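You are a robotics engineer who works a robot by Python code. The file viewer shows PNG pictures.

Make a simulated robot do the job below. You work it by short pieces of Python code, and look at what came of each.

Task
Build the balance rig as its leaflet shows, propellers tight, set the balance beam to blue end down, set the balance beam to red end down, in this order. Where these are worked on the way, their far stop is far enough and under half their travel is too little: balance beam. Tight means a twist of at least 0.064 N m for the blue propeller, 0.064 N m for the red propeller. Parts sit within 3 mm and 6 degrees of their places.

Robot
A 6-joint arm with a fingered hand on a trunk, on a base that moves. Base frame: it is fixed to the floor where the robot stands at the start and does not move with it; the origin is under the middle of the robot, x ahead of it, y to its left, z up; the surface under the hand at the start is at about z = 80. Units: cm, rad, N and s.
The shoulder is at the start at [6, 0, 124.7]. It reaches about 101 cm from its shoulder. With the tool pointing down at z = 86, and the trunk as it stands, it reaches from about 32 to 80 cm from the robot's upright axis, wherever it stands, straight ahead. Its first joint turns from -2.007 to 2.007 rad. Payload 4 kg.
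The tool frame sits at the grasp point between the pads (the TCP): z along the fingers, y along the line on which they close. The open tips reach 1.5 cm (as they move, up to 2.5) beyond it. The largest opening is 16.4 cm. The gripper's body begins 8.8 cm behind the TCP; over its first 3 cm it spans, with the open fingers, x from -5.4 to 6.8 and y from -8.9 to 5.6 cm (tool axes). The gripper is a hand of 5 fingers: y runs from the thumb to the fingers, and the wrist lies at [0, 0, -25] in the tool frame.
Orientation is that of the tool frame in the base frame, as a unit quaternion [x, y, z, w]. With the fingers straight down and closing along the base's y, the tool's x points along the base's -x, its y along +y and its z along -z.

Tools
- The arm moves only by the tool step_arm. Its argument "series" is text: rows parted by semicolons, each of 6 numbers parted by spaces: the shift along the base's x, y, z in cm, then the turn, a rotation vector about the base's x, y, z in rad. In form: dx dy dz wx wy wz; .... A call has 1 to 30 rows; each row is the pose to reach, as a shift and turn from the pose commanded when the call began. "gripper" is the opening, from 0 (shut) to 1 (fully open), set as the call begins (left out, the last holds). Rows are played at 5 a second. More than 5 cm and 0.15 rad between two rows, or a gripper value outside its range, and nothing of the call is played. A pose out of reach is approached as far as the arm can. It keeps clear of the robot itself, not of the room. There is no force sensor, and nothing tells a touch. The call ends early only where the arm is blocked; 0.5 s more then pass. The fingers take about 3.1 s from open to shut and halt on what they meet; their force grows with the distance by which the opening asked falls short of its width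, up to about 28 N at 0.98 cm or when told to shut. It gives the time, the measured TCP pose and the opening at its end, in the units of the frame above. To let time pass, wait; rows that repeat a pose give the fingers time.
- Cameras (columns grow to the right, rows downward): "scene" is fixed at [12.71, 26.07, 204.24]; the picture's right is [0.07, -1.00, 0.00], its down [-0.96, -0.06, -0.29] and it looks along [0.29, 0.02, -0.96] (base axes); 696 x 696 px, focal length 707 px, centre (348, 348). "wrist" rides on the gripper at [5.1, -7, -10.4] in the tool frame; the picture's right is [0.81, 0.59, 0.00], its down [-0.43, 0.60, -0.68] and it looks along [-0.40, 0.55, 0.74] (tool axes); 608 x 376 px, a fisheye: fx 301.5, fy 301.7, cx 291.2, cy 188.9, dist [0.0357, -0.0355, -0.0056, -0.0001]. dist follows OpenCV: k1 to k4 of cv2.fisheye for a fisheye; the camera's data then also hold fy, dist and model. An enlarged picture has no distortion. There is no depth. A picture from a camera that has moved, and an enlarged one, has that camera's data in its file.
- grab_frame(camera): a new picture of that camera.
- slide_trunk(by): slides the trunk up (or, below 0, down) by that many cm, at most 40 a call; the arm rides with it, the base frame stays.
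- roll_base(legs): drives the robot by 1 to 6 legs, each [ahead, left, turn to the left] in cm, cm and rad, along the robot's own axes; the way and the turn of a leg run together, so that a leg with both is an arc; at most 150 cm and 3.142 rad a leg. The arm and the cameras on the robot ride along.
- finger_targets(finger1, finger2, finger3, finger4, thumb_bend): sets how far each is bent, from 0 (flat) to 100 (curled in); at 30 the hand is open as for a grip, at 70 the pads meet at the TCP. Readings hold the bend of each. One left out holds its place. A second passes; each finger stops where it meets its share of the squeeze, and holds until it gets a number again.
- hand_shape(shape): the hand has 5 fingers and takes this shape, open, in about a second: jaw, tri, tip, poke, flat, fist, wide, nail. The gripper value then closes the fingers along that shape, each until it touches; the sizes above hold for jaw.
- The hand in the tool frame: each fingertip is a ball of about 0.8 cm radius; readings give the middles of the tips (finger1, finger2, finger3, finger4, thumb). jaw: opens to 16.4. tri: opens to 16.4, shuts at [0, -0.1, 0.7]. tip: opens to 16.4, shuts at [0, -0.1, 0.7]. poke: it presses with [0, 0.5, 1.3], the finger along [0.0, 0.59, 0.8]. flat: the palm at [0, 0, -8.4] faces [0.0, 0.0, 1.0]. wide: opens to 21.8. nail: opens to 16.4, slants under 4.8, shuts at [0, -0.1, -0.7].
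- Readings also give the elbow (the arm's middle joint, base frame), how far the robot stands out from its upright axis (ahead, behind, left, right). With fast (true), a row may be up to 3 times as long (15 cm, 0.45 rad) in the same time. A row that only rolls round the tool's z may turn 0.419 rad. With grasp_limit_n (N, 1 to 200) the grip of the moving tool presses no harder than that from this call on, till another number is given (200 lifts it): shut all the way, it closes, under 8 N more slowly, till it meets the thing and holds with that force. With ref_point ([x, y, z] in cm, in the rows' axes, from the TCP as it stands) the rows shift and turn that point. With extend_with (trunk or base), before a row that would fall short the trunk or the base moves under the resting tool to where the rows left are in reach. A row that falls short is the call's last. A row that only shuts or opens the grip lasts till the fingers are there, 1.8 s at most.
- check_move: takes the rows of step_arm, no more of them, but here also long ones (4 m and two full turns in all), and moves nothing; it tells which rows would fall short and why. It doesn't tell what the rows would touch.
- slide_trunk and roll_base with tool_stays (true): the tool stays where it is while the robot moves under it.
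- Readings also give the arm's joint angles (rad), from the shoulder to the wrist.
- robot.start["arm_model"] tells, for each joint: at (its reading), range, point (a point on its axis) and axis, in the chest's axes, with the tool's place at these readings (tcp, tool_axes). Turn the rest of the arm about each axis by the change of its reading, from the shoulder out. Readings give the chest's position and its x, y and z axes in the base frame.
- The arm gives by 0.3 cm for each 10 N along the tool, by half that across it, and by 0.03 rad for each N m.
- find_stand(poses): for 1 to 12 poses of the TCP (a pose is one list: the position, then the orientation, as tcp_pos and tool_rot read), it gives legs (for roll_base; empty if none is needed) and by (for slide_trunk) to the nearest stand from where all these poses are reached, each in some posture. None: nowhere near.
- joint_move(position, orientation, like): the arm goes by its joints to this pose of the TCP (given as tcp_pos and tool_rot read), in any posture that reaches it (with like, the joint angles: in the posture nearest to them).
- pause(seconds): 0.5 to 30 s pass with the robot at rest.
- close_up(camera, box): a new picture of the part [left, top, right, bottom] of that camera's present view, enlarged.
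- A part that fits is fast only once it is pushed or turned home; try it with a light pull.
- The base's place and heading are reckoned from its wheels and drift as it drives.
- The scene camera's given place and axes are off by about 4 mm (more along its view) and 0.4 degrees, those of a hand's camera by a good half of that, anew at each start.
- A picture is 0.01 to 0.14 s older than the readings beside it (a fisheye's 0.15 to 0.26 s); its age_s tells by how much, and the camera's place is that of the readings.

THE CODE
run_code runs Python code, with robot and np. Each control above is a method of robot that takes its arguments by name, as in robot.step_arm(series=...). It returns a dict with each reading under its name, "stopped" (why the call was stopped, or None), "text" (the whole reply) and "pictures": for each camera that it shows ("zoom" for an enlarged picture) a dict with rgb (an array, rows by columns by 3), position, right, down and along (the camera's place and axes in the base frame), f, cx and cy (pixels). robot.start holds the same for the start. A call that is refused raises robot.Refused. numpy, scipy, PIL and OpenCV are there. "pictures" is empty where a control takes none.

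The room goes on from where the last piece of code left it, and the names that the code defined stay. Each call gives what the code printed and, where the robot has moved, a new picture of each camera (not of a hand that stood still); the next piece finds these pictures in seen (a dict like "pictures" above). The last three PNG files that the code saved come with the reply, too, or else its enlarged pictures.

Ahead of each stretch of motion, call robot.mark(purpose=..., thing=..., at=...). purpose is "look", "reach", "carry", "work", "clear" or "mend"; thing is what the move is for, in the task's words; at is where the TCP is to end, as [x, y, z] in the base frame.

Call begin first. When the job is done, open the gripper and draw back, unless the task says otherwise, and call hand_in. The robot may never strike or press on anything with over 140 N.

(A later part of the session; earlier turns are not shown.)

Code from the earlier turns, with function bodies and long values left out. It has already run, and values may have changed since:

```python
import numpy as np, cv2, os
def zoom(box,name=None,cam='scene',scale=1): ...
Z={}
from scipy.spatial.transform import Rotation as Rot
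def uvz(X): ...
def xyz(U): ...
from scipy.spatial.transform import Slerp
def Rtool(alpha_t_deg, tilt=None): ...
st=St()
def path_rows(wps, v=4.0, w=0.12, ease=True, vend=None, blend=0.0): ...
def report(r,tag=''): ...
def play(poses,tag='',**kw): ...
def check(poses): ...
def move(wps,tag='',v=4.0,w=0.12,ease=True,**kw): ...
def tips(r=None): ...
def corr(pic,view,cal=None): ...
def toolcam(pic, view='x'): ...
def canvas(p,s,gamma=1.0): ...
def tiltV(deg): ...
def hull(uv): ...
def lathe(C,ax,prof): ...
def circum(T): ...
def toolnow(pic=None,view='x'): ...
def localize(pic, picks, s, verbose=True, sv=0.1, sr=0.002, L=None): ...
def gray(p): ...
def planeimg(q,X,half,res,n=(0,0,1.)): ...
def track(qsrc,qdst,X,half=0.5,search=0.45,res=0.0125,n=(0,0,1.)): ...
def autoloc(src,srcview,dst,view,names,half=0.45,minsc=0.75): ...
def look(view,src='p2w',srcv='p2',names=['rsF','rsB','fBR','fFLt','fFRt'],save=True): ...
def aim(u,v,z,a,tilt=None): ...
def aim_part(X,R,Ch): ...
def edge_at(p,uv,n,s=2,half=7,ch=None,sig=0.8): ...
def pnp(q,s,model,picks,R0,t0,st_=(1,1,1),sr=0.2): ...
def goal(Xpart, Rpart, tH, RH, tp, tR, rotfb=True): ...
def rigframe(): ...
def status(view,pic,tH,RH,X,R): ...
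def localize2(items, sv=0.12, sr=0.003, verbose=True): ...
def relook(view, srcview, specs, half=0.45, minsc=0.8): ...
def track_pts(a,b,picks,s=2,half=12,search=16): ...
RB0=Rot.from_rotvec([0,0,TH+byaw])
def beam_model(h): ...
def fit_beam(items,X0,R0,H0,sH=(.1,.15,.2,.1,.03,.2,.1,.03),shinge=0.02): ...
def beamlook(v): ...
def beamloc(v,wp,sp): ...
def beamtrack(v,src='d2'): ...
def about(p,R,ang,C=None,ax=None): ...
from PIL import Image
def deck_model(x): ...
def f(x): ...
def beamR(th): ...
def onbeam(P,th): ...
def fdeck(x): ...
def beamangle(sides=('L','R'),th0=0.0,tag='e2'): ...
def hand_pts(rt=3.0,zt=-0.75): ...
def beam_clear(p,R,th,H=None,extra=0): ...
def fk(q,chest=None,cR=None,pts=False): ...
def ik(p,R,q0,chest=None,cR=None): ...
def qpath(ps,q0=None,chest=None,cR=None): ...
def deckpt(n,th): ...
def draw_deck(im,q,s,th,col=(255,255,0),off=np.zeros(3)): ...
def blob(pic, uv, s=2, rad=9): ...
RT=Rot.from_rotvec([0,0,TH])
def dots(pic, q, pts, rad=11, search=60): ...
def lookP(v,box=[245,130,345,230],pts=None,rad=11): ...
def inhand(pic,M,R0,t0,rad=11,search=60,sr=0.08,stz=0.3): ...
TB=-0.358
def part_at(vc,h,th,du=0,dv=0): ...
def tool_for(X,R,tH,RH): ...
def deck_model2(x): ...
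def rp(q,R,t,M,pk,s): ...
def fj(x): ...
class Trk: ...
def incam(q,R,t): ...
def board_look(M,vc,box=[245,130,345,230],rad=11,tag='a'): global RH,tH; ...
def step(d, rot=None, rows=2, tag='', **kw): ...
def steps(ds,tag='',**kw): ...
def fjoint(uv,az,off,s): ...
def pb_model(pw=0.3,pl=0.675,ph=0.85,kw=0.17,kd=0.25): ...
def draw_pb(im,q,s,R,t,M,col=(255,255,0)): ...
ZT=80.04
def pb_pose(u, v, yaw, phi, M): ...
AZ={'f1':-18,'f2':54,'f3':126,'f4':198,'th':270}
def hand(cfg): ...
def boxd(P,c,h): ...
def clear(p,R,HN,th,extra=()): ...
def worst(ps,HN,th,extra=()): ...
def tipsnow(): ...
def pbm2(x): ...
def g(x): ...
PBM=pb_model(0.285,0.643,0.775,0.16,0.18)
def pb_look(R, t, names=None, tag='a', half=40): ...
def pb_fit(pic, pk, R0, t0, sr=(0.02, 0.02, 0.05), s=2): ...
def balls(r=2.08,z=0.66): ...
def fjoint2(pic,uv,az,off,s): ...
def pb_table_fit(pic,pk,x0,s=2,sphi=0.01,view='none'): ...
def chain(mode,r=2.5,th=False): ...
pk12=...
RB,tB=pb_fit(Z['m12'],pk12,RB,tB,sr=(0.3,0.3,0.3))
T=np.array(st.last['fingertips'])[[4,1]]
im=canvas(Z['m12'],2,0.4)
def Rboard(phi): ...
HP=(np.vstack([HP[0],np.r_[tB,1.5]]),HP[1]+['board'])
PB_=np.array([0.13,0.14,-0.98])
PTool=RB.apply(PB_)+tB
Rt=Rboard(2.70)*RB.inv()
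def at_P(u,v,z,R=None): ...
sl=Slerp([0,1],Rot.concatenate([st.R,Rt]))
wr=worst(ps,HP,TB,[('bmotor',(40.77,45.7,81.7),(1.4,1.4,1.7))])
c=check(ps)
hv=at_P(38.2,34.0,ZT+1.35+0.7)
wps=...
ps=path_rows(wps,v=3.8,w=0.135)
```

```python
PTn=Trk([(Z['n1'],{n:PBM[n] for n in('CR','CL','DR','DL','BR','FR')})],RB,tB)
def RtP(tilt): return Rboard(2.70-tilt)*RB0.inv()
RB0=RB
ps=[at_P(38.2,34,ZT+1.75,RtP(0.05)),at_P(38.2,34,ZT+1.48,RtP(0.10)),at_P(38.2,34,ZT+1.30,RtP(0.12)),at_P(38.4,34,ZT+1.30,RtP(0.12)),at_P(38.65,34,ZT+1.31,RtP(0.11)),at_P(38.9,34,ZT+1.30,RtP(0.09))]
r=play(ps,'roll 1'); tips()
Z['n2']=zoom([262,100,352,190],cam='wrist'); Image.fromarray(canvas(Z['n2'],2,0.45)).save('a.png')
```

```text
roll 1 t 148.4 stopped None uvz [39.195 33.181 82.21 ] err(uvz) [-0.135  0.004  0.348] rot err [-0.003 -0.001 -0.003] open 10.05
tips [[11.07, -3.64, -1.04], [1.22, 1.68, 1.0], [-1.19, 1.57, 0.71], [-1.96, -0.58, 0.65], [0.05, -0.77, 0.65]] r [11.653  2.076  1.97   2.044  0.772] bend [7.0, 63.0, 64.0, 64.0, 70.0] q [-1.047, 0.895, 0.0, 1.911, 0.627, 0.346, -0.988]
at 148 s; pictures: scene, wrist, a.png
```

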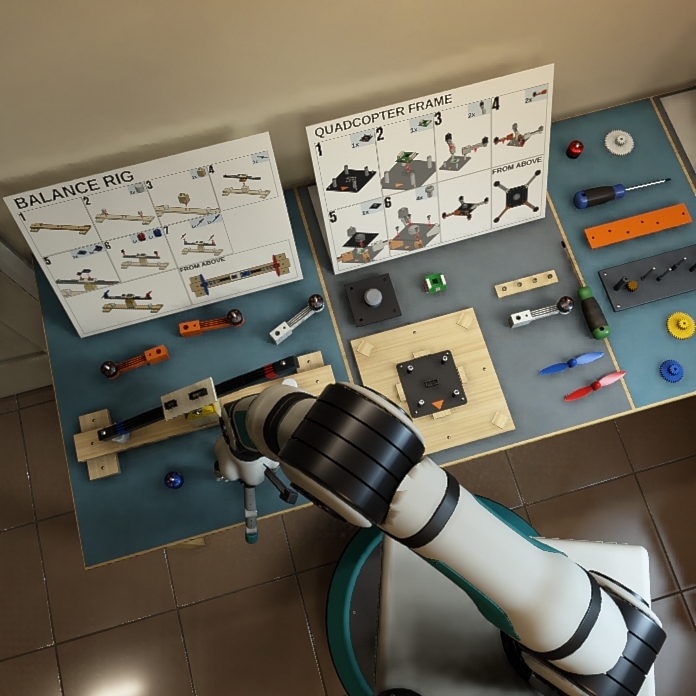

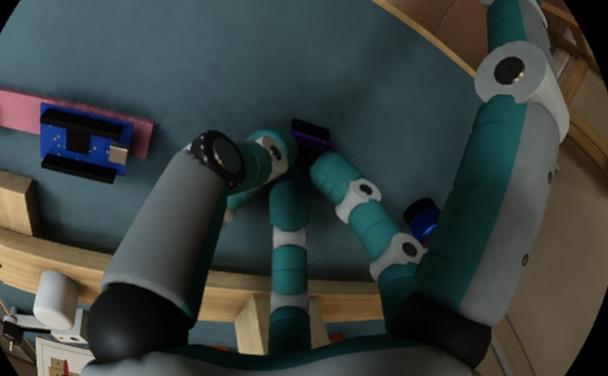

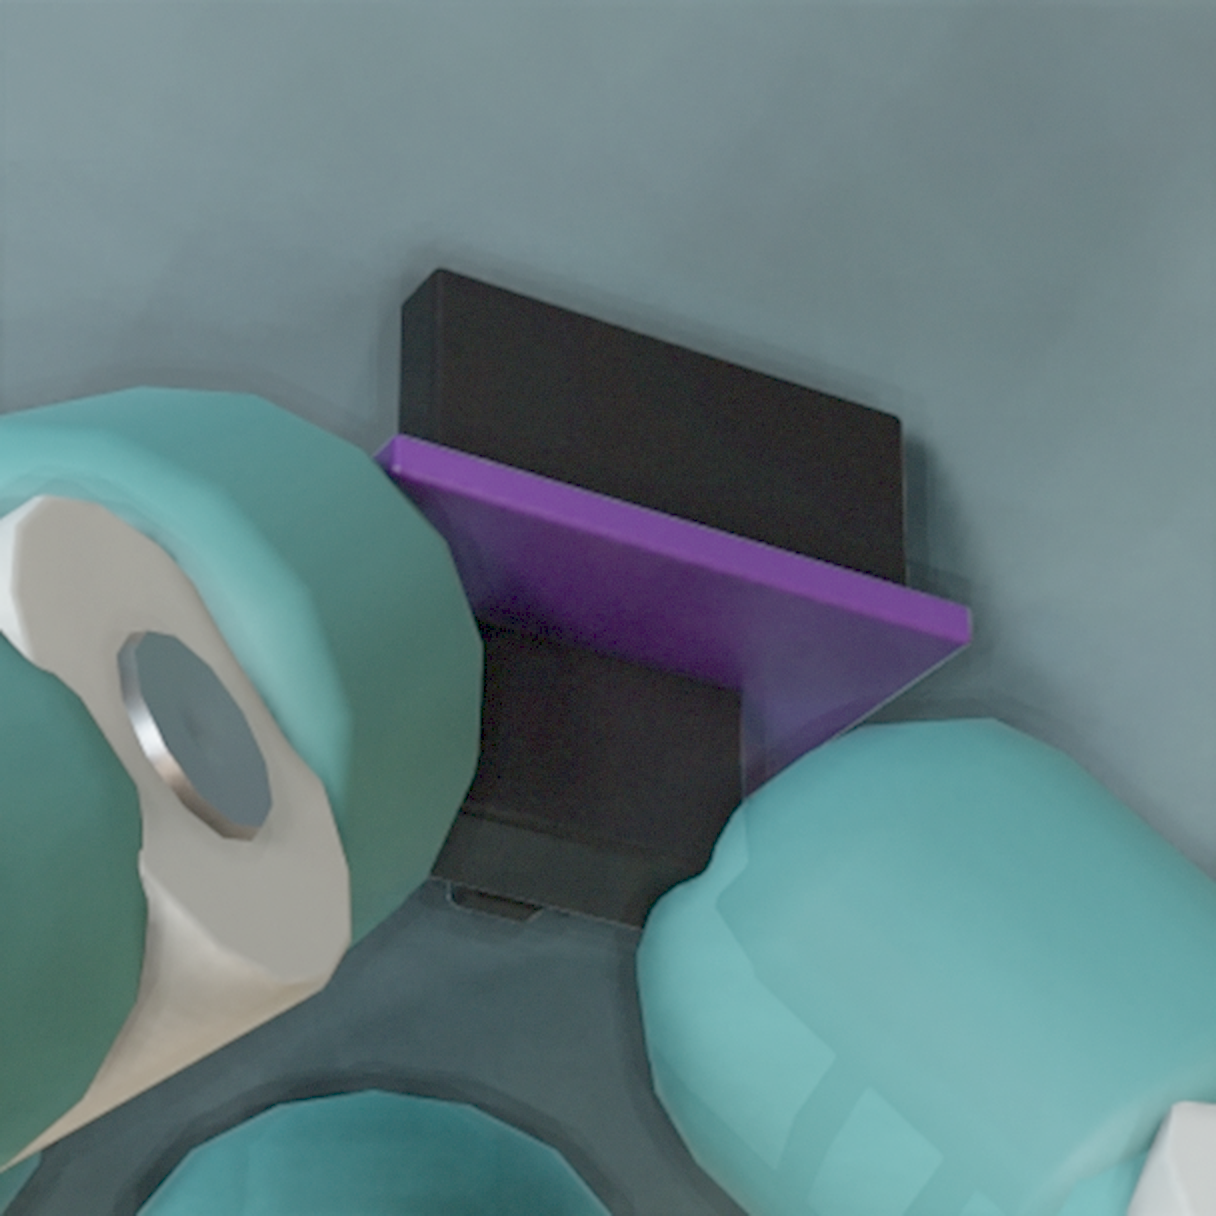

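```python
ps=[at_P(38.9,34,ZT+1.10,RtP(0.12)),at_P(39.1,34,ZT+1.08,RtP(0.12)),at_P(39.3,34,ZT+1.08,RtP(0.12)),at_P(39.5,34,ZT+1.08,RtP(0.11))]
r=play(ps,'roll 2'); tips()
Z['n3']=zoom([262,100,352,190],cam='wrist'); Image.fromarray(canvas(Z['n3'],2,0.45)).save('a.png')
```

```text
roll 2 t 149.4 stopped None uvz [39.674 33.095 82.05 ] err(uvz) [-0.269 -0.082  0.417] rot err [-0.     0.001 -0.003] open 10.06
tips [[11.07, -3.64, -1.04], [1.22, 1.52, 1.0], [-1.19, 1.57, 0.71], [-1.96, -0.58, 0.65], [0.05, -0.77, 0.65]] r [11.653  1.949  1.97   2.044  0.772] bend [7.0, 63.0, 64.0, 64.0, 70.0] q [-1.03, 0.913, 0.0, 1.883, 0.621, 0.382, -0.995]
at 149 s; pictures: scene, wrist, a.png
```

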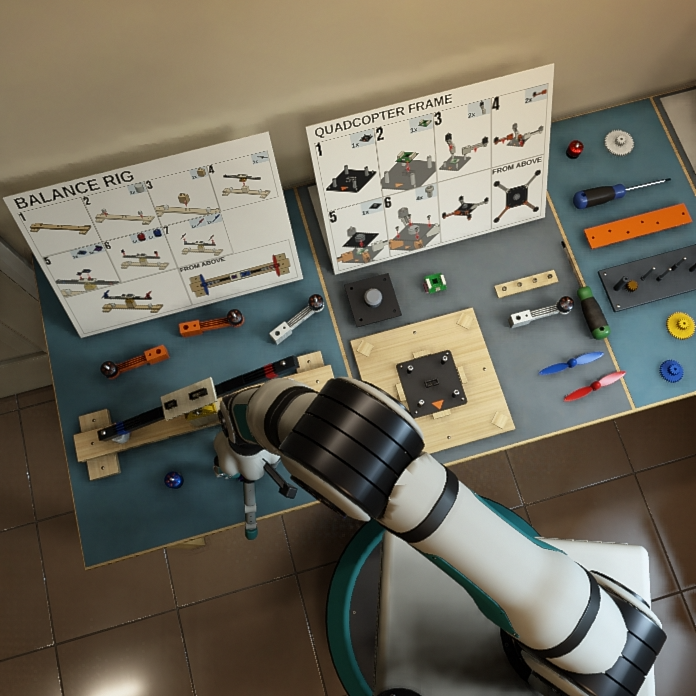

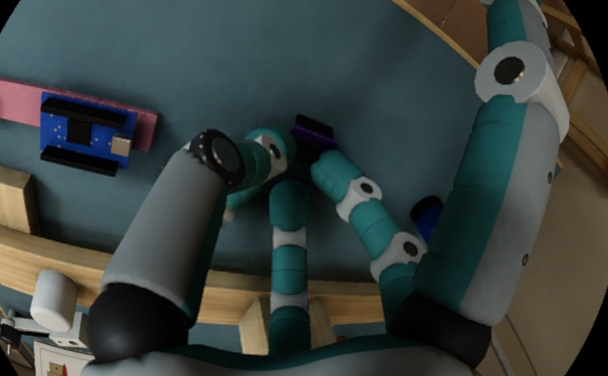

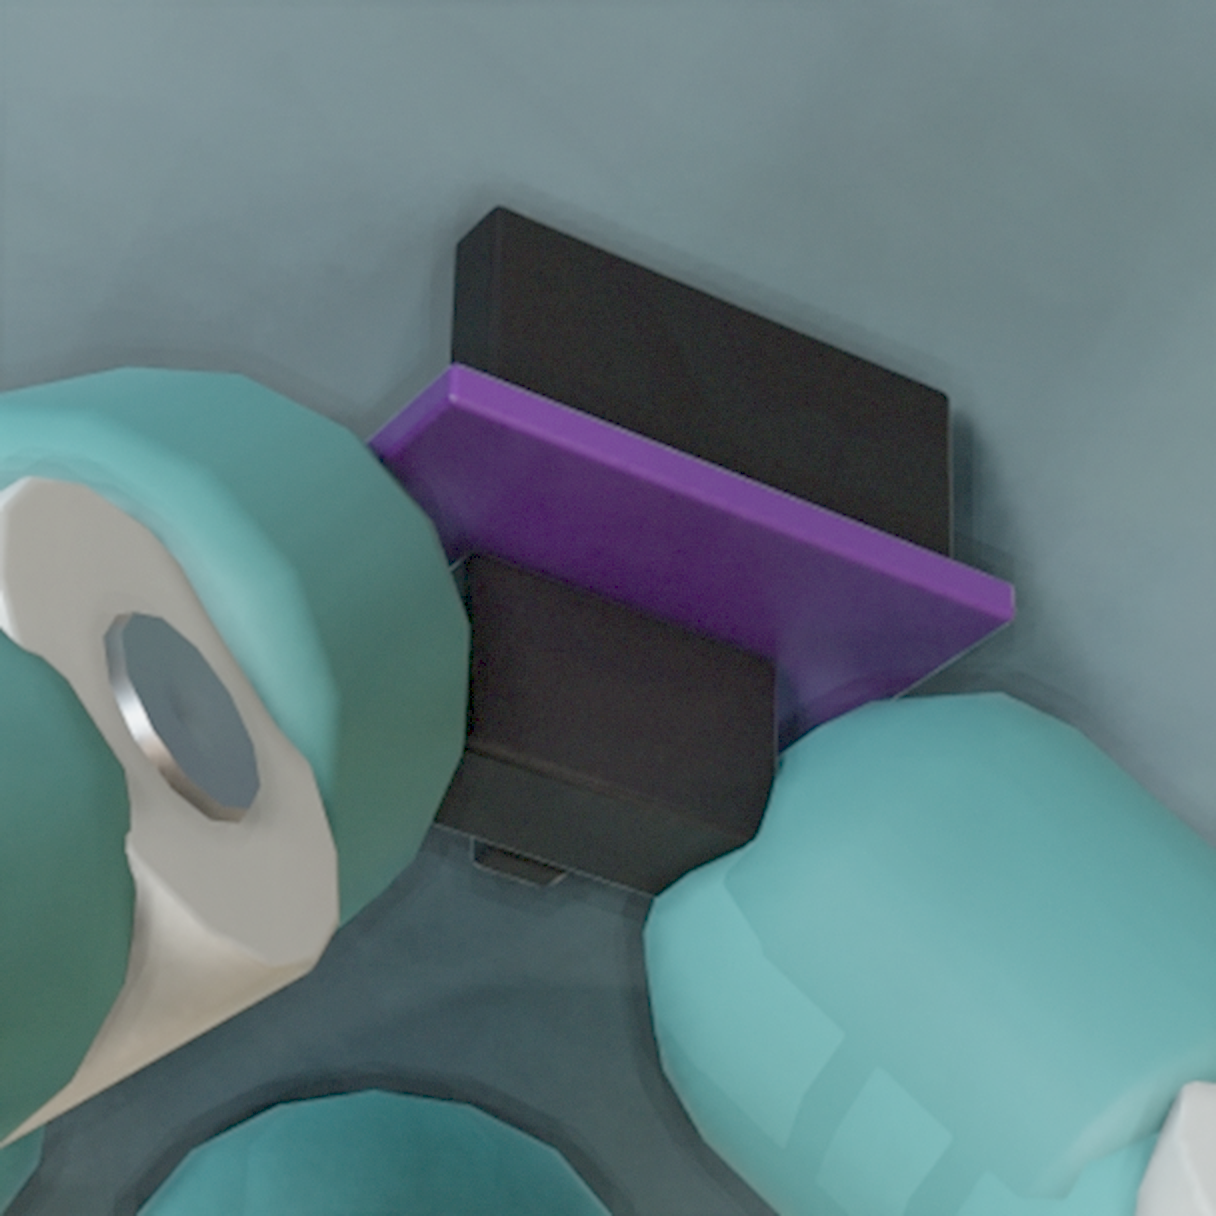

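```python
import inspect, time
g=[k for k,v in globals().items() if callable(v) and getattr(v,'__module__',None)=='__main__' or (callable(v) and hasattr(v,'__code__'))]
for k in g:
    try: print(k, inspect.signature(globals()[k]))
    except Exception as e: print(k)
r=robot.grab_frame(camera='scene')
print(r['text'])
from PIL import Image
Image.fromarray(r['pictures']['scene']['rgb']).save('s.png')
r2=robot.grab_frame(camera='wrist')
Image.fromarray(r2['pictures']['wrist']['rgb']).save('w.png')
print(r2.keys())
```

```text
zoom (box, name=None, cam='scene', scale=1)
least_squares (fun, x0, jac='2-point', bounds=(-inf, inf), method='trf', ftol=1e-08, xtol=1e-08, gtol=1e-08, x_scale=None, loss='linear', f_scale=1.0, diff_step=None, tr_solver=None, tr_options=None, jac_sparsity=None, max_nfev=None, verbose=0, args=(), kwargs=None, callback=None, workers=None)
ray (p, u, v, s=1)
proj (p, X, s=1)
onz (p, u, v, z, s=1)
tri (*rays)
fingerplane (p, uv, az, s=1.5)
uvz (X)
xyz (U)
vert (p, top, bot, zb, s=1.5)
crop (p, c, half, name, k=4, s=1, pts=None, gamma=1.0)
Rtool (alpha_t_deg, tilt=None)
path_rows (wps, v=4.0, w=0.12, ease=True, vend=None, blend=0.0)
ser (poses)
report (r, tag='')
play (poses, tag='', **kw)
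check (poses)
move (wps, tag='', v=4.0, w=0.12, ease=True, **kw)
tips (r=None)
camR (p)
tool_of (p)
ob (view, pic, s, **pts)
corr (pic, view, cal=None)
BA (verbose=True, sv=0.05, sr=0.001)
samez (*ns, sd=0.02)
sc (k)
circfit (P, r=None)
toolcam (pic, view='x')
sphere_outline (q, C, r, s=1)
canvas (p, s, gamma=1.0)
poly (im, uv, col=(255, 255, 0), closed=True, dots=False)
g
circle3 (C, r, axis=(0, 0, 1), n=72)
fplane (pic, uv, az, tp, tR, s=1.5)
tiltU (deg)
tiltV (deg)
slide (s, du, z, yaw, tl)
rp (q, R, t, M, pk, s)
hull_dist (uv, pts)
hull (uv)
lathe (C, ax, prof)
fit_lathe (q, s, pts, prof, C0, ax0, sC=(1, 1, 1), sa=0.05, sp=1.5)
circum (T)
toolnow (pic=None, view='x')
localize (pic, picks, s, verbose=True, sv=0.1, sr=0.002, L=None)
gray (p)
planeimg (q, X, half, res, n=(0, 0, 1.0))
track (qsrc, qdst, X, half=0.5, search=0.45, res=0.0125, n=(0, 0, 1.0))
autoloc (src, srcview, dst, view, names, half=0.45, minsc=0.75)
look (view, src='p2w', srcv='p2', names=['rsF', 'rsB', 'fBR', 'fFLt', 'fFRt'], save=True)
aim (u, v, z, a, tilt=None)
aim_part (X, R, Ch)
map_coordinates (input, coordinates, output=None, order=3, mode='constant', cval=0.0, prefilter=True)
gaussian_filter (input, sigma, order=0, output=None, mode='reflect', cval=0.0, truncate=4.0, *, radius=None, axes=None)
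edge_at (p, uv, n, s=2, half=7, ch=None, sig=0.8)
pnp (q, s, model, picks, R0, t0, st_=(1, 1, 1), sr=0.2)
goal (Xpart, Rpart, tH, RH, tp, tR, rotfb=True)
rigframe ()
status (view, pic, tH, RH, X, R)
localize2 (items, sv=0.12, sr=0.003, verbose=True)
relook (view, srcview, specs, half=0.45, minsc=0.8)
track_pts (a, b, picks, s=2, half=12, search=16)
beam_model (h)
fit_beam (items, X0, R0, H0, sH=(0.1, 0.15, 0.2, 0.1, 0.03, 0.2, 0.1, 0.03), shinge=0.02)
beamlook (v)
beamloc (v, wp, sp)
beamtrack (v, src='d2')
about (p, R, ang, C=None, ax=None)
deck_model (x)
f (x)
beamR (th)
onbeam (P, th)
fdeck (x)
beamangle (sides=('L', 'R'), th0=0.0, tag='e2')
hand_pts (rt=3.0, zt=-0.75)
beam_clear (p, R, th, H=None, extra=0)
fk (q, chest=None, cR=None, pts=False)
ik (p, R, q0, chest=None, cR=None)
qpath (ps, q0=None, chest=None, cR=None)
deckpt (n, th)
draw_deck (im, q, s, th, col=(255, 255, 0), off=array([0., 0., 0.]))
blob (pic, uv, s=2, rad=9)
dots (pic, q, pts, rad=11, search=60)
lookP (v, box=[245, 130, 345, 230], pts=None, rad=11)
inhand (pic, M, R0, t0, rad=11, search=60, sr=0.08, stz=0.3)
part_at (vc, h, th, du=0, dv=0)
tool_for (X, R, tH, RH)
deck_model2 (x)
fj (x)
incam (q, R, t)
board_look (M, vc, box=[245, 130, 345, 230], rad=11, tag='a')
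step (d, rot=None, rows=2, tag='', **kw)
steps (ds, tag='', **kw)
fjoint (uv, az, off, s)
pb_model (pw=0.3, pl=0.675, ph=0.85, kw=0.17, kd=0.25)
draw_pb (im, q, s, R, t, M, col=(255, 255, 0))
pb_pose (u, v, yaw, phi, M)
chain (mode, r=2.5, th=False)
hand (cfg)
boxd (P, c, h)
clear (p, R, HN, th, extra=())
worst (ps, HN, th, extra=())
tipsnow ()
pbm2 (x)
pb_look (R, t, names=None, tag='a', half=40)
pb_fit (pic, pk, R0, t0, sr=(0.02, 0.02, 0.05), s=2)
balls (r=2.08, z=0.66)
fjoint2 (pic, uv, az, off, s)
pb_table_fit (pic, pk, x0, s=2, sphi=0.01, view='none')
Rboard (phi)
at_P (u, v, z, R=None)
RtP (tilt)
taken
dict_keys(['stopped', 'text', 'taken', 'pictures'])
at 149 s; pictures: s.png, w.png
```

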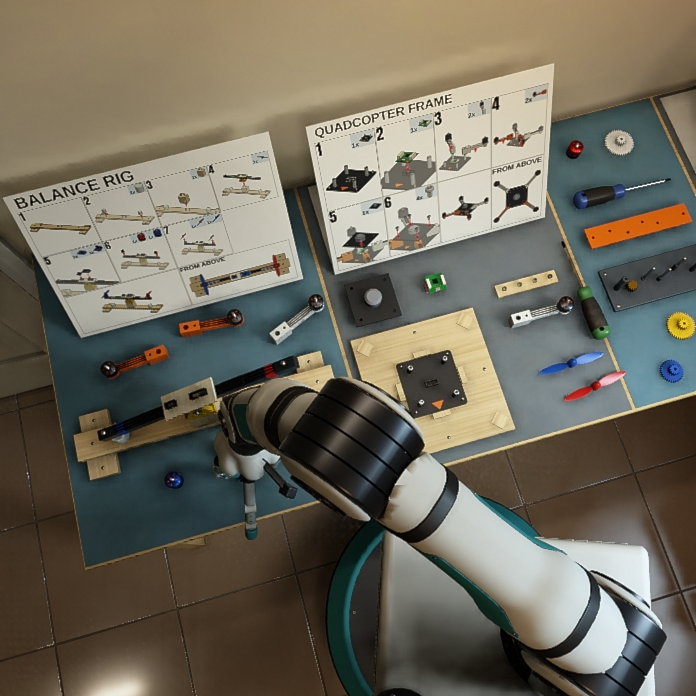

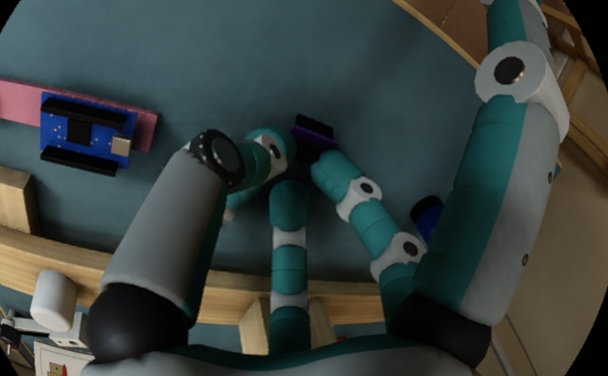

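```python
print(PBM)
print(RB,tB)
print(st.p, st.R.as_quat() if hasattr(st.R,'as_quat') else st.R)
```

```text
{'AL': array([-0.98 ,  1.175,  0.   ]), 'aL': array([-0.98 ,  1.175, -0.16 ]), 'DL': array([0.98 , 1.175, 0.   ]), 'dL': array([ 0.98 ,  1.175, -0.16 ]), 'BL': array([0.62, 0.99, 0.78]), 'CL': array([0.88, 0.99, 0.78]), 'bL': array([0.62, 0.99, 0.  ]), 'cL': array([0.88, 0.99, 0.  ]), 'EL': array([ 0.285,  0.643, -0.935]), 'GL': array([-0.285,  0.643, -0.935]), 'eL': array([ 0.285,  0.643, -0.16 ]), 'gL': array([-0.285,  0.643, -0.16 ]), 'FL': array([-0.465,  0.16 , -0.935]), 'KL': array([-0.285,  0.16 , -0.935]), 'fL': array([-0.465,  0.16 , -0.16 ]), 'AR': array([-0.98 , -1.175,  0.   ]), 'aR': array([-0.98 , -1.175, -0.16 ]), 'DR': array([ 0.98 , -1.175,  0.   ]), 'dR': array([ 0.98 , -1.175, -0.16 ]), 'BR': array([ 0.62, -0.99,  0.78]), 'CR': array([ 0.88, -0.99,  0.78]), 'bR': array([ 0.62, -0.99,  0.  ]), 'cR': array([ 0.88, -0.99,  0.  ]), 'ER': array([ 0.285, -0.643, -0.935]), 'GR': array([-0.285, -0.643, -0.935]), 'eR': array([ 0.285, -0.643, -0.16 ]), 'gR': array([-0.285, -0.643, -0.16 ]), 'FR': array([-0.465, -0.16 , -0.935]), 'KR': array([-0.285, -0.16 , -0.935]), 'fR': array([-0.465, -0.16 , -0.16 ])}
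Rotation.from_matrix(array([[ 0.847,  0.436,  0.304],
                            [-0.333,  0.881, -0.336],
                            [-0.414,  0.184,  0.891]])) [0.757 0.04  1.732]
[26.476 44.667 81.633] [ 0.064  0.992  0.062 -0.089]
at 149 s; pictures: none, as the robot has not moved
```

```python
w=robot.grab_frame(camera='wrist')['pictures']['wrist']
pic=zoom([265,95,355,185],cam='wrist')
im=canvas(pic,1.5,0.45); Image.fromarray(im).save('a_raw.png')
tp,tR=toolnow(pic,'none')
print(uvz(tp), tR.as_quat())
Rw=tR*RB; tw=tp+tR.apply(tB)
print('board',uvz(tw),(RT.inv()*Rw).as_rotvec())
draw_pb(im,corr(pic,'none'),1.5,Rw,tw,PBM); Image.fromarray(im).save('a.png')
T=tipsnow(); print(uvz(st.R.apply(T)+tp).round(2))
print(robot.check_move(series='0 0 0 0 0 0')['text'])
print(PTool, RB0.as_matrix())
```

```text
[39.691 33.113 81.99 ] [ 0.066  0.992  0.063 -0.091]
board [38.845 33.803 80.447] [-0.005 -2.588 -0.004]
tips r [11.7   1.96  1.97  1.93  0.77] z [-1.13  0.86  0.52  0.43  0.57]
[[28.37 34.64 84.76]
 [39.17 35.14 81.56]
 [41.36 34.15 81.46]
 [40.96 31.85 81.16]
 [39.21 32.58 81.36]]
every row is in reach
fingertips at the last pose, as now bent (base frame): [[15.3, 42.3, 84.4], [25.3, 46.4, 81.2], [27.7, 46.2, 81.1], [28.1, 43.9, 80.8], [26.2, 44.0, 81.0]]
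[0.63 0.45 0.83] [[ 0.847  0.436  0.304]
 [-0.333  0.881 -0.336]
 [-0.414  0.184  0.891]]
at 149 s; pictures: scene, wrist, a_raw.png, a.png
```

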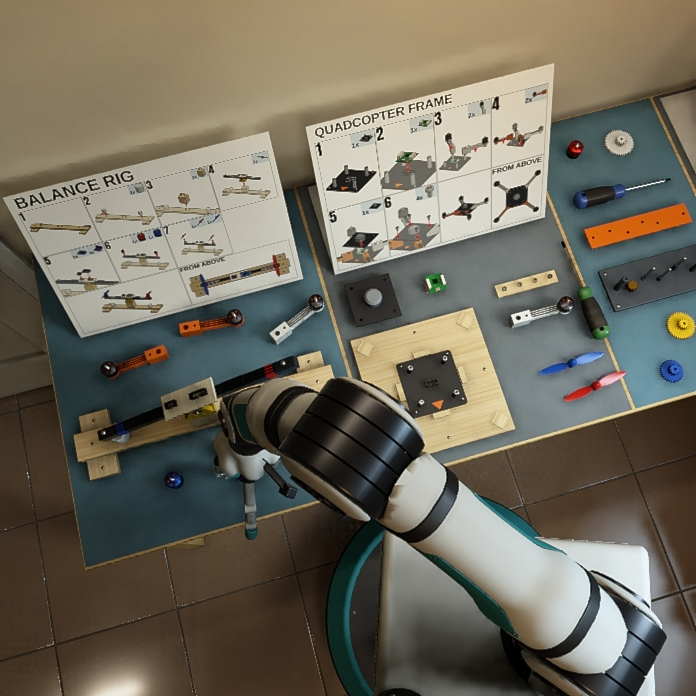

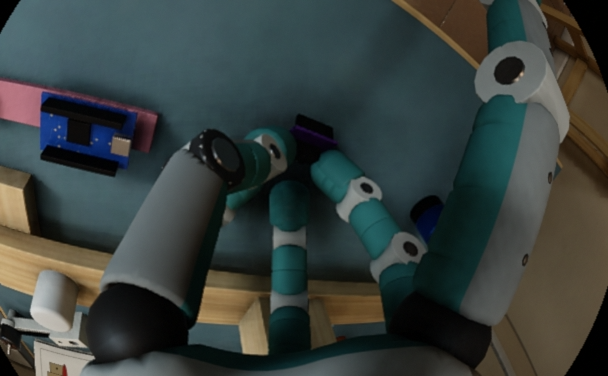

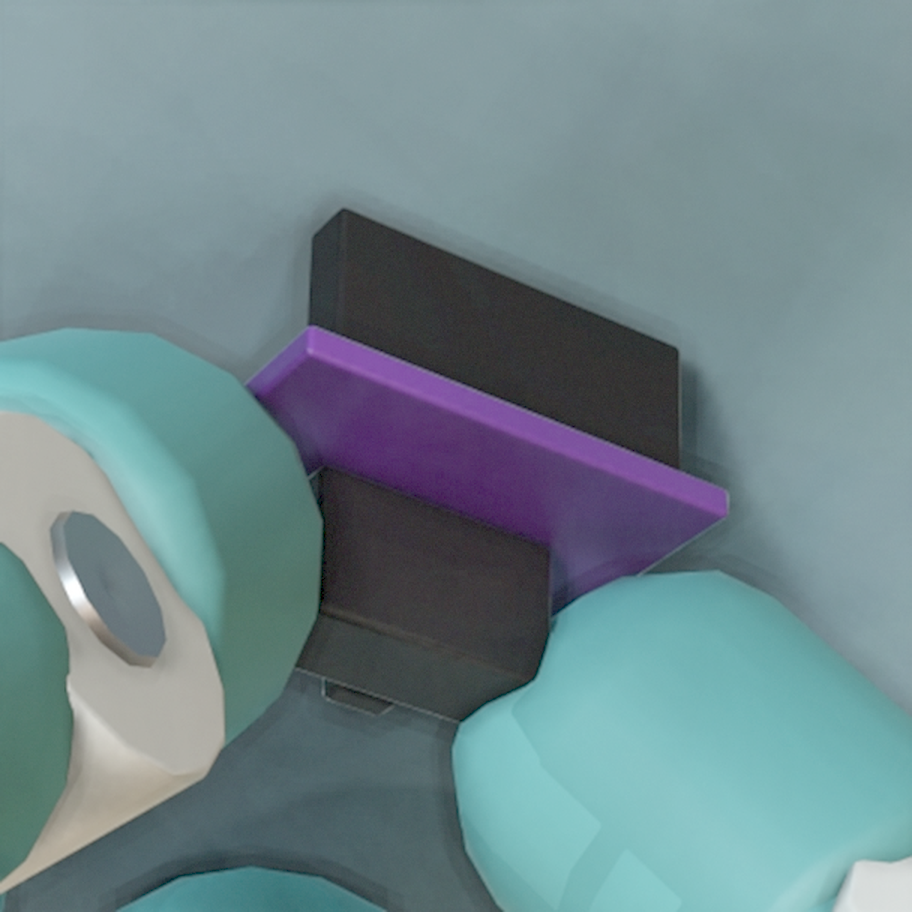

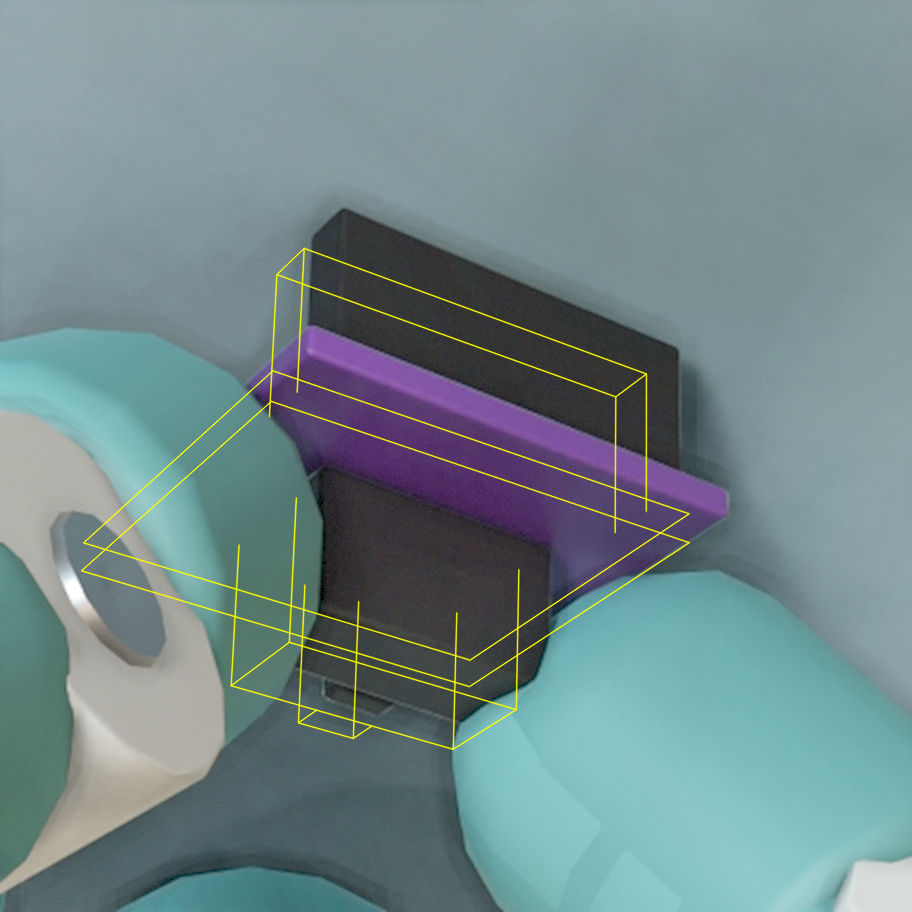

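```python
import math
BOX=[(-0.98,0.98,-0.16,0.0,0.0),(0.62,0.88,0.0,0.78,0.99),(-0.285,0.285,-0.935,-0.16,0.643),(-0.465,-0.285,-0.935,-0.16,0.16)]
def sim2(path,phi0,mut,muf,vb=1.0,com=(0.16,-0.137),k2=0.47,dt=0.001,x0=0.0,ref=(0.62,0.78),tail=0.4,rad=0.8,log=False):
    # path: list of (t,u,z) of ball centre; board starts with point ref at u=x0 on the table
    V=[(x-com[0],z-com[1]) for b in BOX for x in b[:2] for z in b[2:4]]
    c,s=math.cos(phi0),math.sin(phi0); ph=phi0
    Z=-min(s*x+c*z for x,z in V); X=x0-(c*(ref[0]-com[0])-s*(ref[1]-com[1])); vx=vz=w=0.0
    P=np.array(path); T=P[-1,0]+tail; out=[]; Fm=0
    for i in range(int(T/dt)):
        t=i*dt; bx=np.interp(t,P[:,0],P[:,1]); bz=np.interp(t,P[:,0],P[:,2]); bvx=(np.interp(t+dt,P[:,0],P[:,1])-bx)/dt; bvz=(np.interp(t+dt,P[:,0],P[:,2])-bz)/dt
        c,s=math.cos(ph),math.sin(ph); vz-=981*dt; C=[]
        for x,z in V:
            rx,rz=c*x-s*z,s*x+c*z
            if Z+rz<0.03: C.append([rx,rz,0.0,1.0,Z+rz,mut,0,0,0.0,0.0,0.0])
        lx=c*(bx-X)+s*(bz-Z)+com[0]; lz=-s*(bx-X)+c*(bz-Z)+com[1]
        for b in BOX:
            off=max(0,vb-(b[4] or 1.175))
            if off>=rad: continue
            re=math.sqrt(rad*rad-off*off); qx=min(max(lx,b[0]),b[1]); qz=min(max(lz,b[2]),b[3]); d=math.hypot(qx-lx,qz-lz)
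            if 1e-6<d<re+0.03:
                nx,nz=(qx-lx)/d,(qz-lz)/d; x,z=qx-com[0],qz-com[1]
                C.append([c*x-s*z,s*x+c*z,c*nx-s*nz,s*nx+c*nz,d-re,muf*rad/re,bvx,bvz,0.0,0.0,0.05])
        for it in range(12):
            for k in C:
                rx,rz,nx,nz,g,mu,ux,uz,ln,lt,soft=k; a=rx*nz-rz*nx
                vn=(vx-ux)*nx+(vz-uz)*nz+w*a; tgt=-g/dt if g>0 else -g*0.05/dt
                dl=(tgt-vn-soft*ln)/(1+a*a/k2+soft); l2=max(0,ln+dl); dl=l2-ln; k[8]=l2; vx+=dl*nx; vz+=dl*nz; w+=dl*a/k2
                tx,tz=-nz,nx; a=rx*tz-rz*tx; vt=(vx-ux)*tx+(vz-uz)*tz+w*a
                l3=min(max(lt-vt/(1+a*a/k2),-mu*l2),mu*l2); dl=l3-lt; k[9]=l3; vx+=dl*tx; vz+=dl*tz; w+=dl*a/k2
        Fm=max([Fm]+[k[8]/dt/981 for k in C if k[10]>0])
        X+=vx*dt; Z+=vz*dt; ph+=w*dt
        if log and i%100==0: out.append((round(t,1),round(bx,2),round(bz,2),round(math.degrees(ph)),round(X,2)))
    return (round(math.degrees(ph)),round(X,2),round(Fm))+((out,) if log else ())
ph0=math.radians(154)
def scoop(z0=0.85,du=0.0):
    P=[(0,2.6,0),(0.2,2.1,0),(0.4,1.75,0.25),(0.6,1.4,0.6),(0.8,1.0,1.0),(1.0,0.5,1.4),(1.2,-0.2,1.75),(1.4,-0.9,1.85),(1.6,-1.3,2.2),(1.8,-1.3,2.7)]
    return [(t,u+du,z+z0) for t,u,z in P]
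t0=time.time()
print(sim2(scoop(),ph0,0.5,0.6,log=True)); print(time.time()-t0)
for mut in (0.3,0.4,0.5,0.8):
    print(mut,[sim2(scoop(z0),ph0,mut,muf) for muf in(0.5,1.0) for z0 in (0.82,0.95)])
```

```text
(312, np.float64(-2.27), 3, [(0.0, np.float64(2.6), np.float64(0.85), 154, 0.82), (0.1, np.float64(2.35), np.float64(0.85), 154, 0.82), (0.2, np.float64(2.1), np.float64(0.85), 154, np.float64(0.69)), (0.3, np.float64(1.92), np.float64(0.98), 157, np.float64(0.54)), (0.4, np.float64(1.75), np.float64(1.1), 161, np.float64(0.38)), (0.5, np.float64(1.58), np.float64(1.27), 165, np.float64(0.24)), (0.6, np.float64(1.4), np.float64(1.45), 171, np.float64(0.12)), (0.7, np.float64(1.2), np.float64(1.65), 177, np.float64(-0.0)), (0.8, np.float64(1.0), np.float64(1.85), 184, np.float64(-0.11)), (0.9, np.float64(0.75), np.float64(2.05), 190, np.float64(-0.24)), (1.0, np.float64(0.5), np.float64(2.25), 197, np.float64(-0.36)), (1.1, np.float64(0.15), np.float64(2.43), 205, np.float64(-0.52)), (1.2, np.float64(-0.2), np.float64(2.6), 211, np.float64(-0.65)), (1.3, np.float64(-0.55), np.float64(2.65), 219, np.float64(-0.81)), (1.4, np.float64(-0.9), np.float64(2.7), 233, np.float64(-1.09)), (1.5, np.float64(-1.1), np.float64(2.88), 250, np.float64(-1.41)), (1.6, np.float64(-1.3), np.float64(3.05), 323, np.float64(-2.4)), (1.7, np.float64(-1.3), np.float64(3.3), 312, np.float64(-2.27)), (1.8, np.float64(-1.3), np.float64(3.55), 312, np.float64(-2.27)), (1.9, np.float64(-1.3), np.float64(3.55), 312, np.float64(-2.27)), (2.0, np.float64(-1.3), np.float64(3.55), 312, np.float64(-2.27)), (2.1, np.float64(-1.3), np.float64(3.55), 312, np.float64(-2.27))])
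0.2965555191040039
0.3 [(154, np.float64(-0.09), 3), (154, np.float64(0.04), 2), (154, np.float64(-0.29), 2), (154, np.float64(0.04), 2)]
0.4 [(312, np.float64(-2.3), 3), (154, np.float64(0.04), 2), (312, np.float64(-2.3), 3), (312, np.float64(-2.15), 2)]
0.5 [(312, np.float64(-2.3), 3), (312, np.float64(-2.15), 2), (312, np.float64(-2.31), 2), (312, np.float64(-2.15), 2)]
0.8 [(312, np.float64(-2.3), 4), (312, np.float64(-2.15), 2), (312, np.float64(-2.31), 3), (312, np.float64(-2.15), 3)]
at 149 s; pictures: none, as the robot has not moved
```

```python
def scoop2(slope,z0,du,sp=0.5,pre=2.15):
    P=[(2.7,0),(pre,0)]; 
    u,z=pre,0
    while z<1.2: d=sp/np.hypot(1,slope); u-=d; z+=d*slope; P.append((u,z))
    P+= [(u-0.6,1.65),(u-1.3,1.85),(u-1.9,2.0),(u-2.1,2.6)]
    return [(0.2*i,a+du,b+z0) for i,(a,b) in enumerate(P)]
for slope in (0.35,0.6,1.0,1.6):
  for sp in (0.5,1.0):
    print(slope,sp,[ (mut,[sim2(scoop2(slope,z0,du,sp),ph0,mut,0.6)[0] for z0,du in ((0.82,0),(0.95,0.15),(0.85,-0.2))]) for mut in (0.3,0.35,0.4,0.6)], sim2(scoop2(slope,0.85,0,sp),ph0,0.9,0.9))
```

```text
0.35 0.5 [(0.3, [154, 154, 154]), (0.35, [154, 154, 154]), (0.4, [312, 154, 312]), (0.6, [312, 312, 312])] (312, np.float64(-4.46), 4)
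0.35 1.0 [(0.3, [154, 154, 154]), (0.35, [312, 154, 312]), (0.4, [312, 312, 312]), (0.6, [312, 312, 312])] (312, np.float64(-4.47), 4)
0.6 0.5 [(0.3, [154, 154, 154]), (0.35, [154, 154, 154]), (0.4, [312, 154, 312]), (0.6, [312, 154, 312])] (312, np.float64(-2.88), 2)
0.6 1.0 [(0.3, [154, 154, 154]), (0.35, [312, 154, 312]), (0.4, [312, 312, 312]), (0.6, [312, 312, 312])] (312, np.float64(-2.99), 4)
1.0 0.5 [(0.3, [154, 154, 154]), (0.35, [312, 154, 312]), (0.4, [312, 154, 312]), (0.6, [312, 154, 312])] (312, np.float64(-2.1), 2)
1.0 1.0 [(0.3, [154, 154, 154]), (0.35, [312, 154, 312]), (0.4, [312, 154, 312]), (0.6, [312, 154, 312])] (312, np.float64(-2.1), 2)
1.6 0.5 [(0.3, [154, 154, 154]), (0.35, [154, 154, 154]), (0.4, [154, 154, 154]), (0.6, [154, 154, 154])] (154, np.float64(0.7), 2)
1.6 1.0 [(0.3, [154, 154, 154]), (0.35, [154, 154, 154]), (0.4, [154, 154, 154]), (0.6, [154, 154, 154])] (154, np.float64(0.7), 2)
at 149 s; pictures: none, as the robot has not moved
```

```python
cfg=dict(f1=('flat',),f2=('jaw',3.0),f3=('jaw',1.7),f4=('jaw',1.7))
print(AZ)
keys=list(AZ); cfgS={keys[0]:None}
HS=hand({k:(('flat',) if AZ[k]==-18 else ('jaw',3.0,True) if AZ[k] in(270,-90) else ('jaw',3.0) if AZ[k]==54 else ('jaw',1.7)) for k in AZ})
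EX=[('blueb',(40.5,24,81.2),(1.4,2.2,1.1)),('motor',(40.77,45.7,81.7),(1.4,1.4,1.7))]
Rs=Rtool(72,tiltV(4))
print(clear(xyz([41.1,33.8,81.6]),Rs,HS,-0.358,EX))
p1=at_P(40.2,34,ZT+1.8,RtP(0.08)); p2=at_P(41.2,34,ZT+1.45,RtP(0.04))
print(uvz(p2[0]), clear(p2[0],p2[1],HS,-0.358,EX))
```

```text
{'f1': -18, 'f2': 54, 'f3': 126, 'f4': 198, 'th': 270}
{'beam': (2.2, 'lobe'), 'deck': (2.2, 'body'), 'sock': (3.7, 'lobe'), 'pegs': (9.2, 'body'), 'post': (0.9, 'lobe'), 'plank': (2.2, 'f3'), 'feet': (9.0, 'th'), 'stops': (6.6, 'f4'), 'blueb': (2.3, 'th'), 'motor': (4.2, 'f2')}
[41.597 33.176 82.033] {'beam': (2.2, 'lobe'), 'deck': (2.6, 'body'), 'sock': (4.3, 'body'), 'pegs': (6.0, 'body'), 'post': (0.5, 'f3'), 'plank': (1.9, 'f3'), 'feet': (8.0, 'f4'), 'stops': (5.1, 'f4'), 'blueb': (1.5, 'th'), 'motor': (5.5, 'f2')}
at 149 s; pictures: none, as the robot has not moved
```

```python
p1=at_P(40.1,34,ZT+1.8,RtP(0.05)); p2=at_P(41.0,34,ZT+1.42,RtP(0.0))
print(uvz(p2[0]), clear(p2[0],p2[1],HS,-0.358,EX))
robot.mark(purpose='mend',thing='purple board',at=list(map(float,p2[0])))
r=move([p1,p2],'set',v=1.0)
r=robot.finger_targets(thumb_bend=59,finger2=59); report(r)
w=robot.grab_frame(camera='wrist')['pictures']['wrist']
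pic=zoom([260,90,360,190],cam='wrist'); Z['o1']=pic
Image.fromarray(canvas(pic,1.5,0.45)).save('a_raw.png'); T=tipsnow()
```

```text
[41.37  33.176 82.018] {'beam': (2.8, 'lobe'), 'deck': (3.2, 'body'), 'sock': (4.9, 'body'), 'pegs': (6.8, 'body'), 'post': (0.9, 'f3'), 'plank': (2.3, 'f3'), 'feet': (8.0, 'f4'), 'stops': (5.3, 'f4'), 'blueb': (1.4, 'th'), 'motor': (5.5, 'f2')}
set t 150.6 stopped None uvz [41.452 33.077 82.41 ] err(uvz) [ 0.082 -0.1    0.392] rot err [-0.002  0.003 -0.002] open 10.06
 t 151.9 stopped None uvz [41.448 33.067 82.4  ] err(uvz) [ 0.078 -0.109  0.382] rot err [-0.002  0.003 -0.002] open 9.86
tips r [11.72  2.6   1.98  1.88  1.69] z [-1.1   0.8   0.49  0.48  0.56]
at 152 s; pictures: scene, wrist, a_raw.png
```

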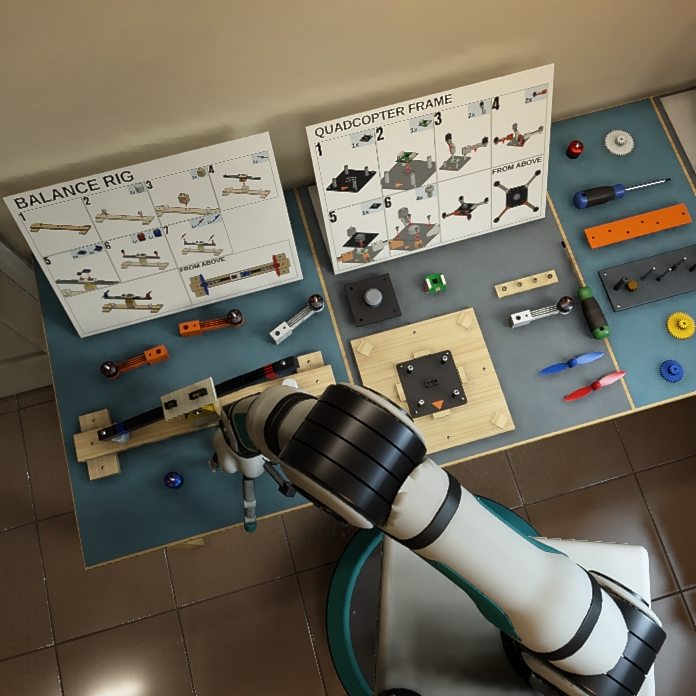

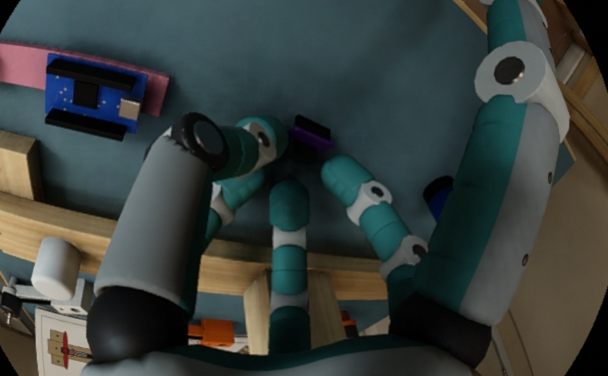

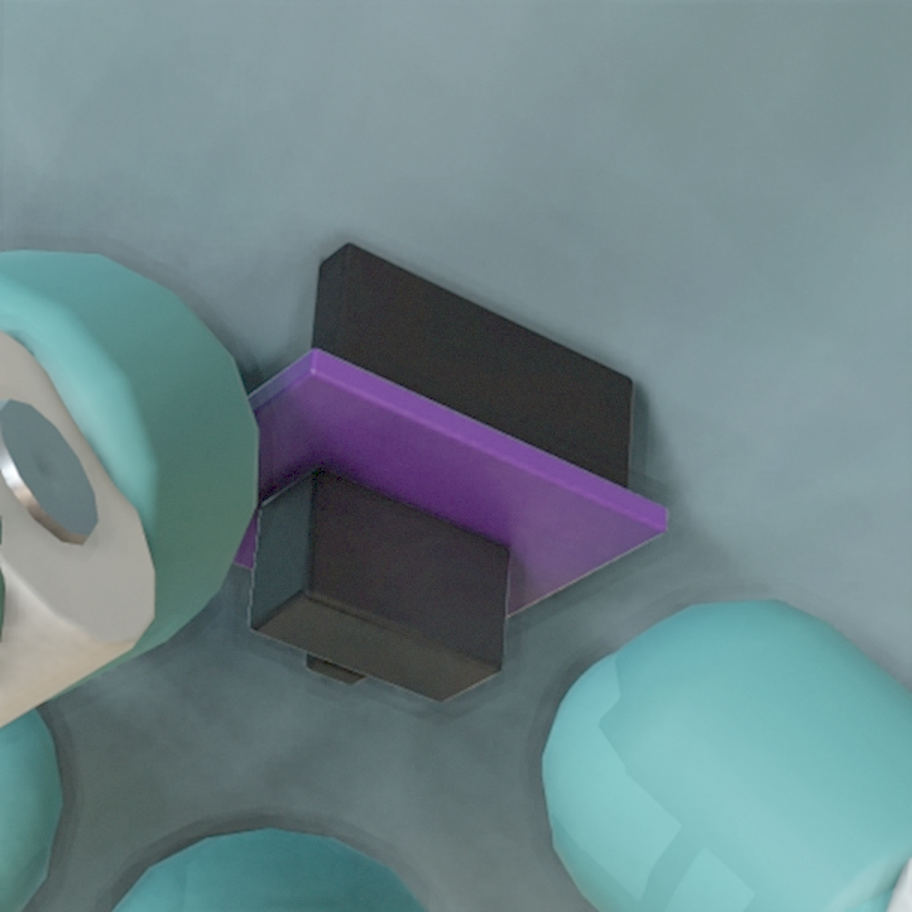

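```python
pk={'BR':(319,265),'CR':(350,243),'CL':(633,381),'DR':(316,347),'DL':(668,508),'dL':(668,530),'dR':(315,368),'eR':(318,468),'eL':(510,546),'ER':(307,592),'GR':(250,629),'EL':(502,670),'GL':(441,701),'FR':(307,668),'FL':(351,684)}
Rb,tb=pb_table_fit(Z['o1'],pk,np.array([40.3,33.9,0,2.69]),s=1.5,sphi=0.05)
im=canvas(Z['o1'],1.5,0.45); draw_pb(im,corr(Z['o1'],'none'),1.5,Rb,tb,PBM); Image.fromarray(im).save('a.png')
for n in('BR','BL','GR','GL','aR','aL'): print(n,uvz(Rb.apply(PBM[n])+tb).round(2))
T=tipsnow(); tp,tR=toolnow(None,'none'); print(uvz(tp),uvz(tR.apply(T)+tp).round(2))
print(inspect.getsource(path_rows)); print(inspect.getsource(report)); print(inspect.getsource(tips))
```

```text
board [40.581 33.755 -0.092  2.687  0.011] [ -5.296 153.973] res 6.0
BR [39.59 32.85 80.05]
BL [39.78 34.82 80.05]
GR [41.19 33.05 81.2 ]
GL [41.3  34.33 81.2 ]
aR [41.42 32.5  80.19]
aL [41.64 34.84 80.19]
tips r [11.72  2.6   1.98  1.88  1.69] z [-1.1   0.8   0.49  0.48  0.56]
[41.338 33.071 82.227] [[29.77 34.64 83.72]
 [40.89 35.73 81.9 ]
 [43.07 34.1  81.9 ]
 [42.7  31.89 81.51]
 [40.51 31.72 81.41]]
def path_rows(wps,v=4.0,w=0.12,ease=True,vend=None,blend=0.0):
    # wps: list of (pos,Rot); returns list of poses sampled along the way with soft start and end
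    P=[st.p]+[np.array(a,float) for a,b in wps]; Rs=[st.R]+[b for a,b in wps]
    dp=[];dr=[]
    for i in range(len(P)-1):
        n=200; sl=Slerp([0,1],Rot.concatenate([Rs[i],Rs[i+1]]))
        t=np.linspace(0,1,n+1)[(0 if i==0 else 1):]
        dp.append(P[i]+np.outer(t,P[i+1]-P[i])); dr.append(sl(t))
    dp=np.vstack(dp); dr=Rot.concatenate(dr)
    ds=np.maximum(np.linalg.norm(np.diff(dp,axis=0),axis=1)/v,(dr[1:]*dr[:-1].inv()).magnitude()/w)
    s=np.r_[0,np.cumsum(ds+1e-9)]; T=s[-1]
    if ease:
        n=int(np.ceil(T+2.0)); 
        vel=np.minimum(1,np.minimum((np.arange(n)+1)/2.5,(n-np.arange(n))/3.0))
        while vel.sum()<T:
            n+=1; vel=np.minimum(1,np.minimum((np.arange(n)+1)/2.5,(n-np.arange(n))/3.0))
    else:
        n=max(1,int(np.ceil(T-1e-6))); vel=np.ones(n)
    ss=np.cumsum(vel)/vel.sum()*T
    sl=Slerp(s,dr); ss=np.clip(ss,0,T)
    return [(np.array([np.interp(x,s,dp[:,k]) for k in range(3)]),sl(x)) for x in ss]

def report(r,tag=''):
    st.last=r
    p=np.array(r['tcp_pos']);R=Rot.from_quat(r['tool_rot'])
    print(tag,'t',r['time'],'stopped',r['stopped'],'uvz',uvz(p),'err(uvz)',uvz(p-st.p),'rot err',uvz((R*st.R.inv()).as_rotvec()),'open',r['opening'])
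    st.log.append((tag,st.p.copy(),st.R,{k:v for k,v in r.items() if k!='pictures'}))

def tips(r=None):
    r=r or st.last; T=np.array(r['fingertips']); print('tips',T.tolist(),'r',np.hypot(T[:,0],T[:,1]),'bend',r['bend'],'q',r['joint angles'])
at 152 s; pictures: scene, wrist, a.png
```

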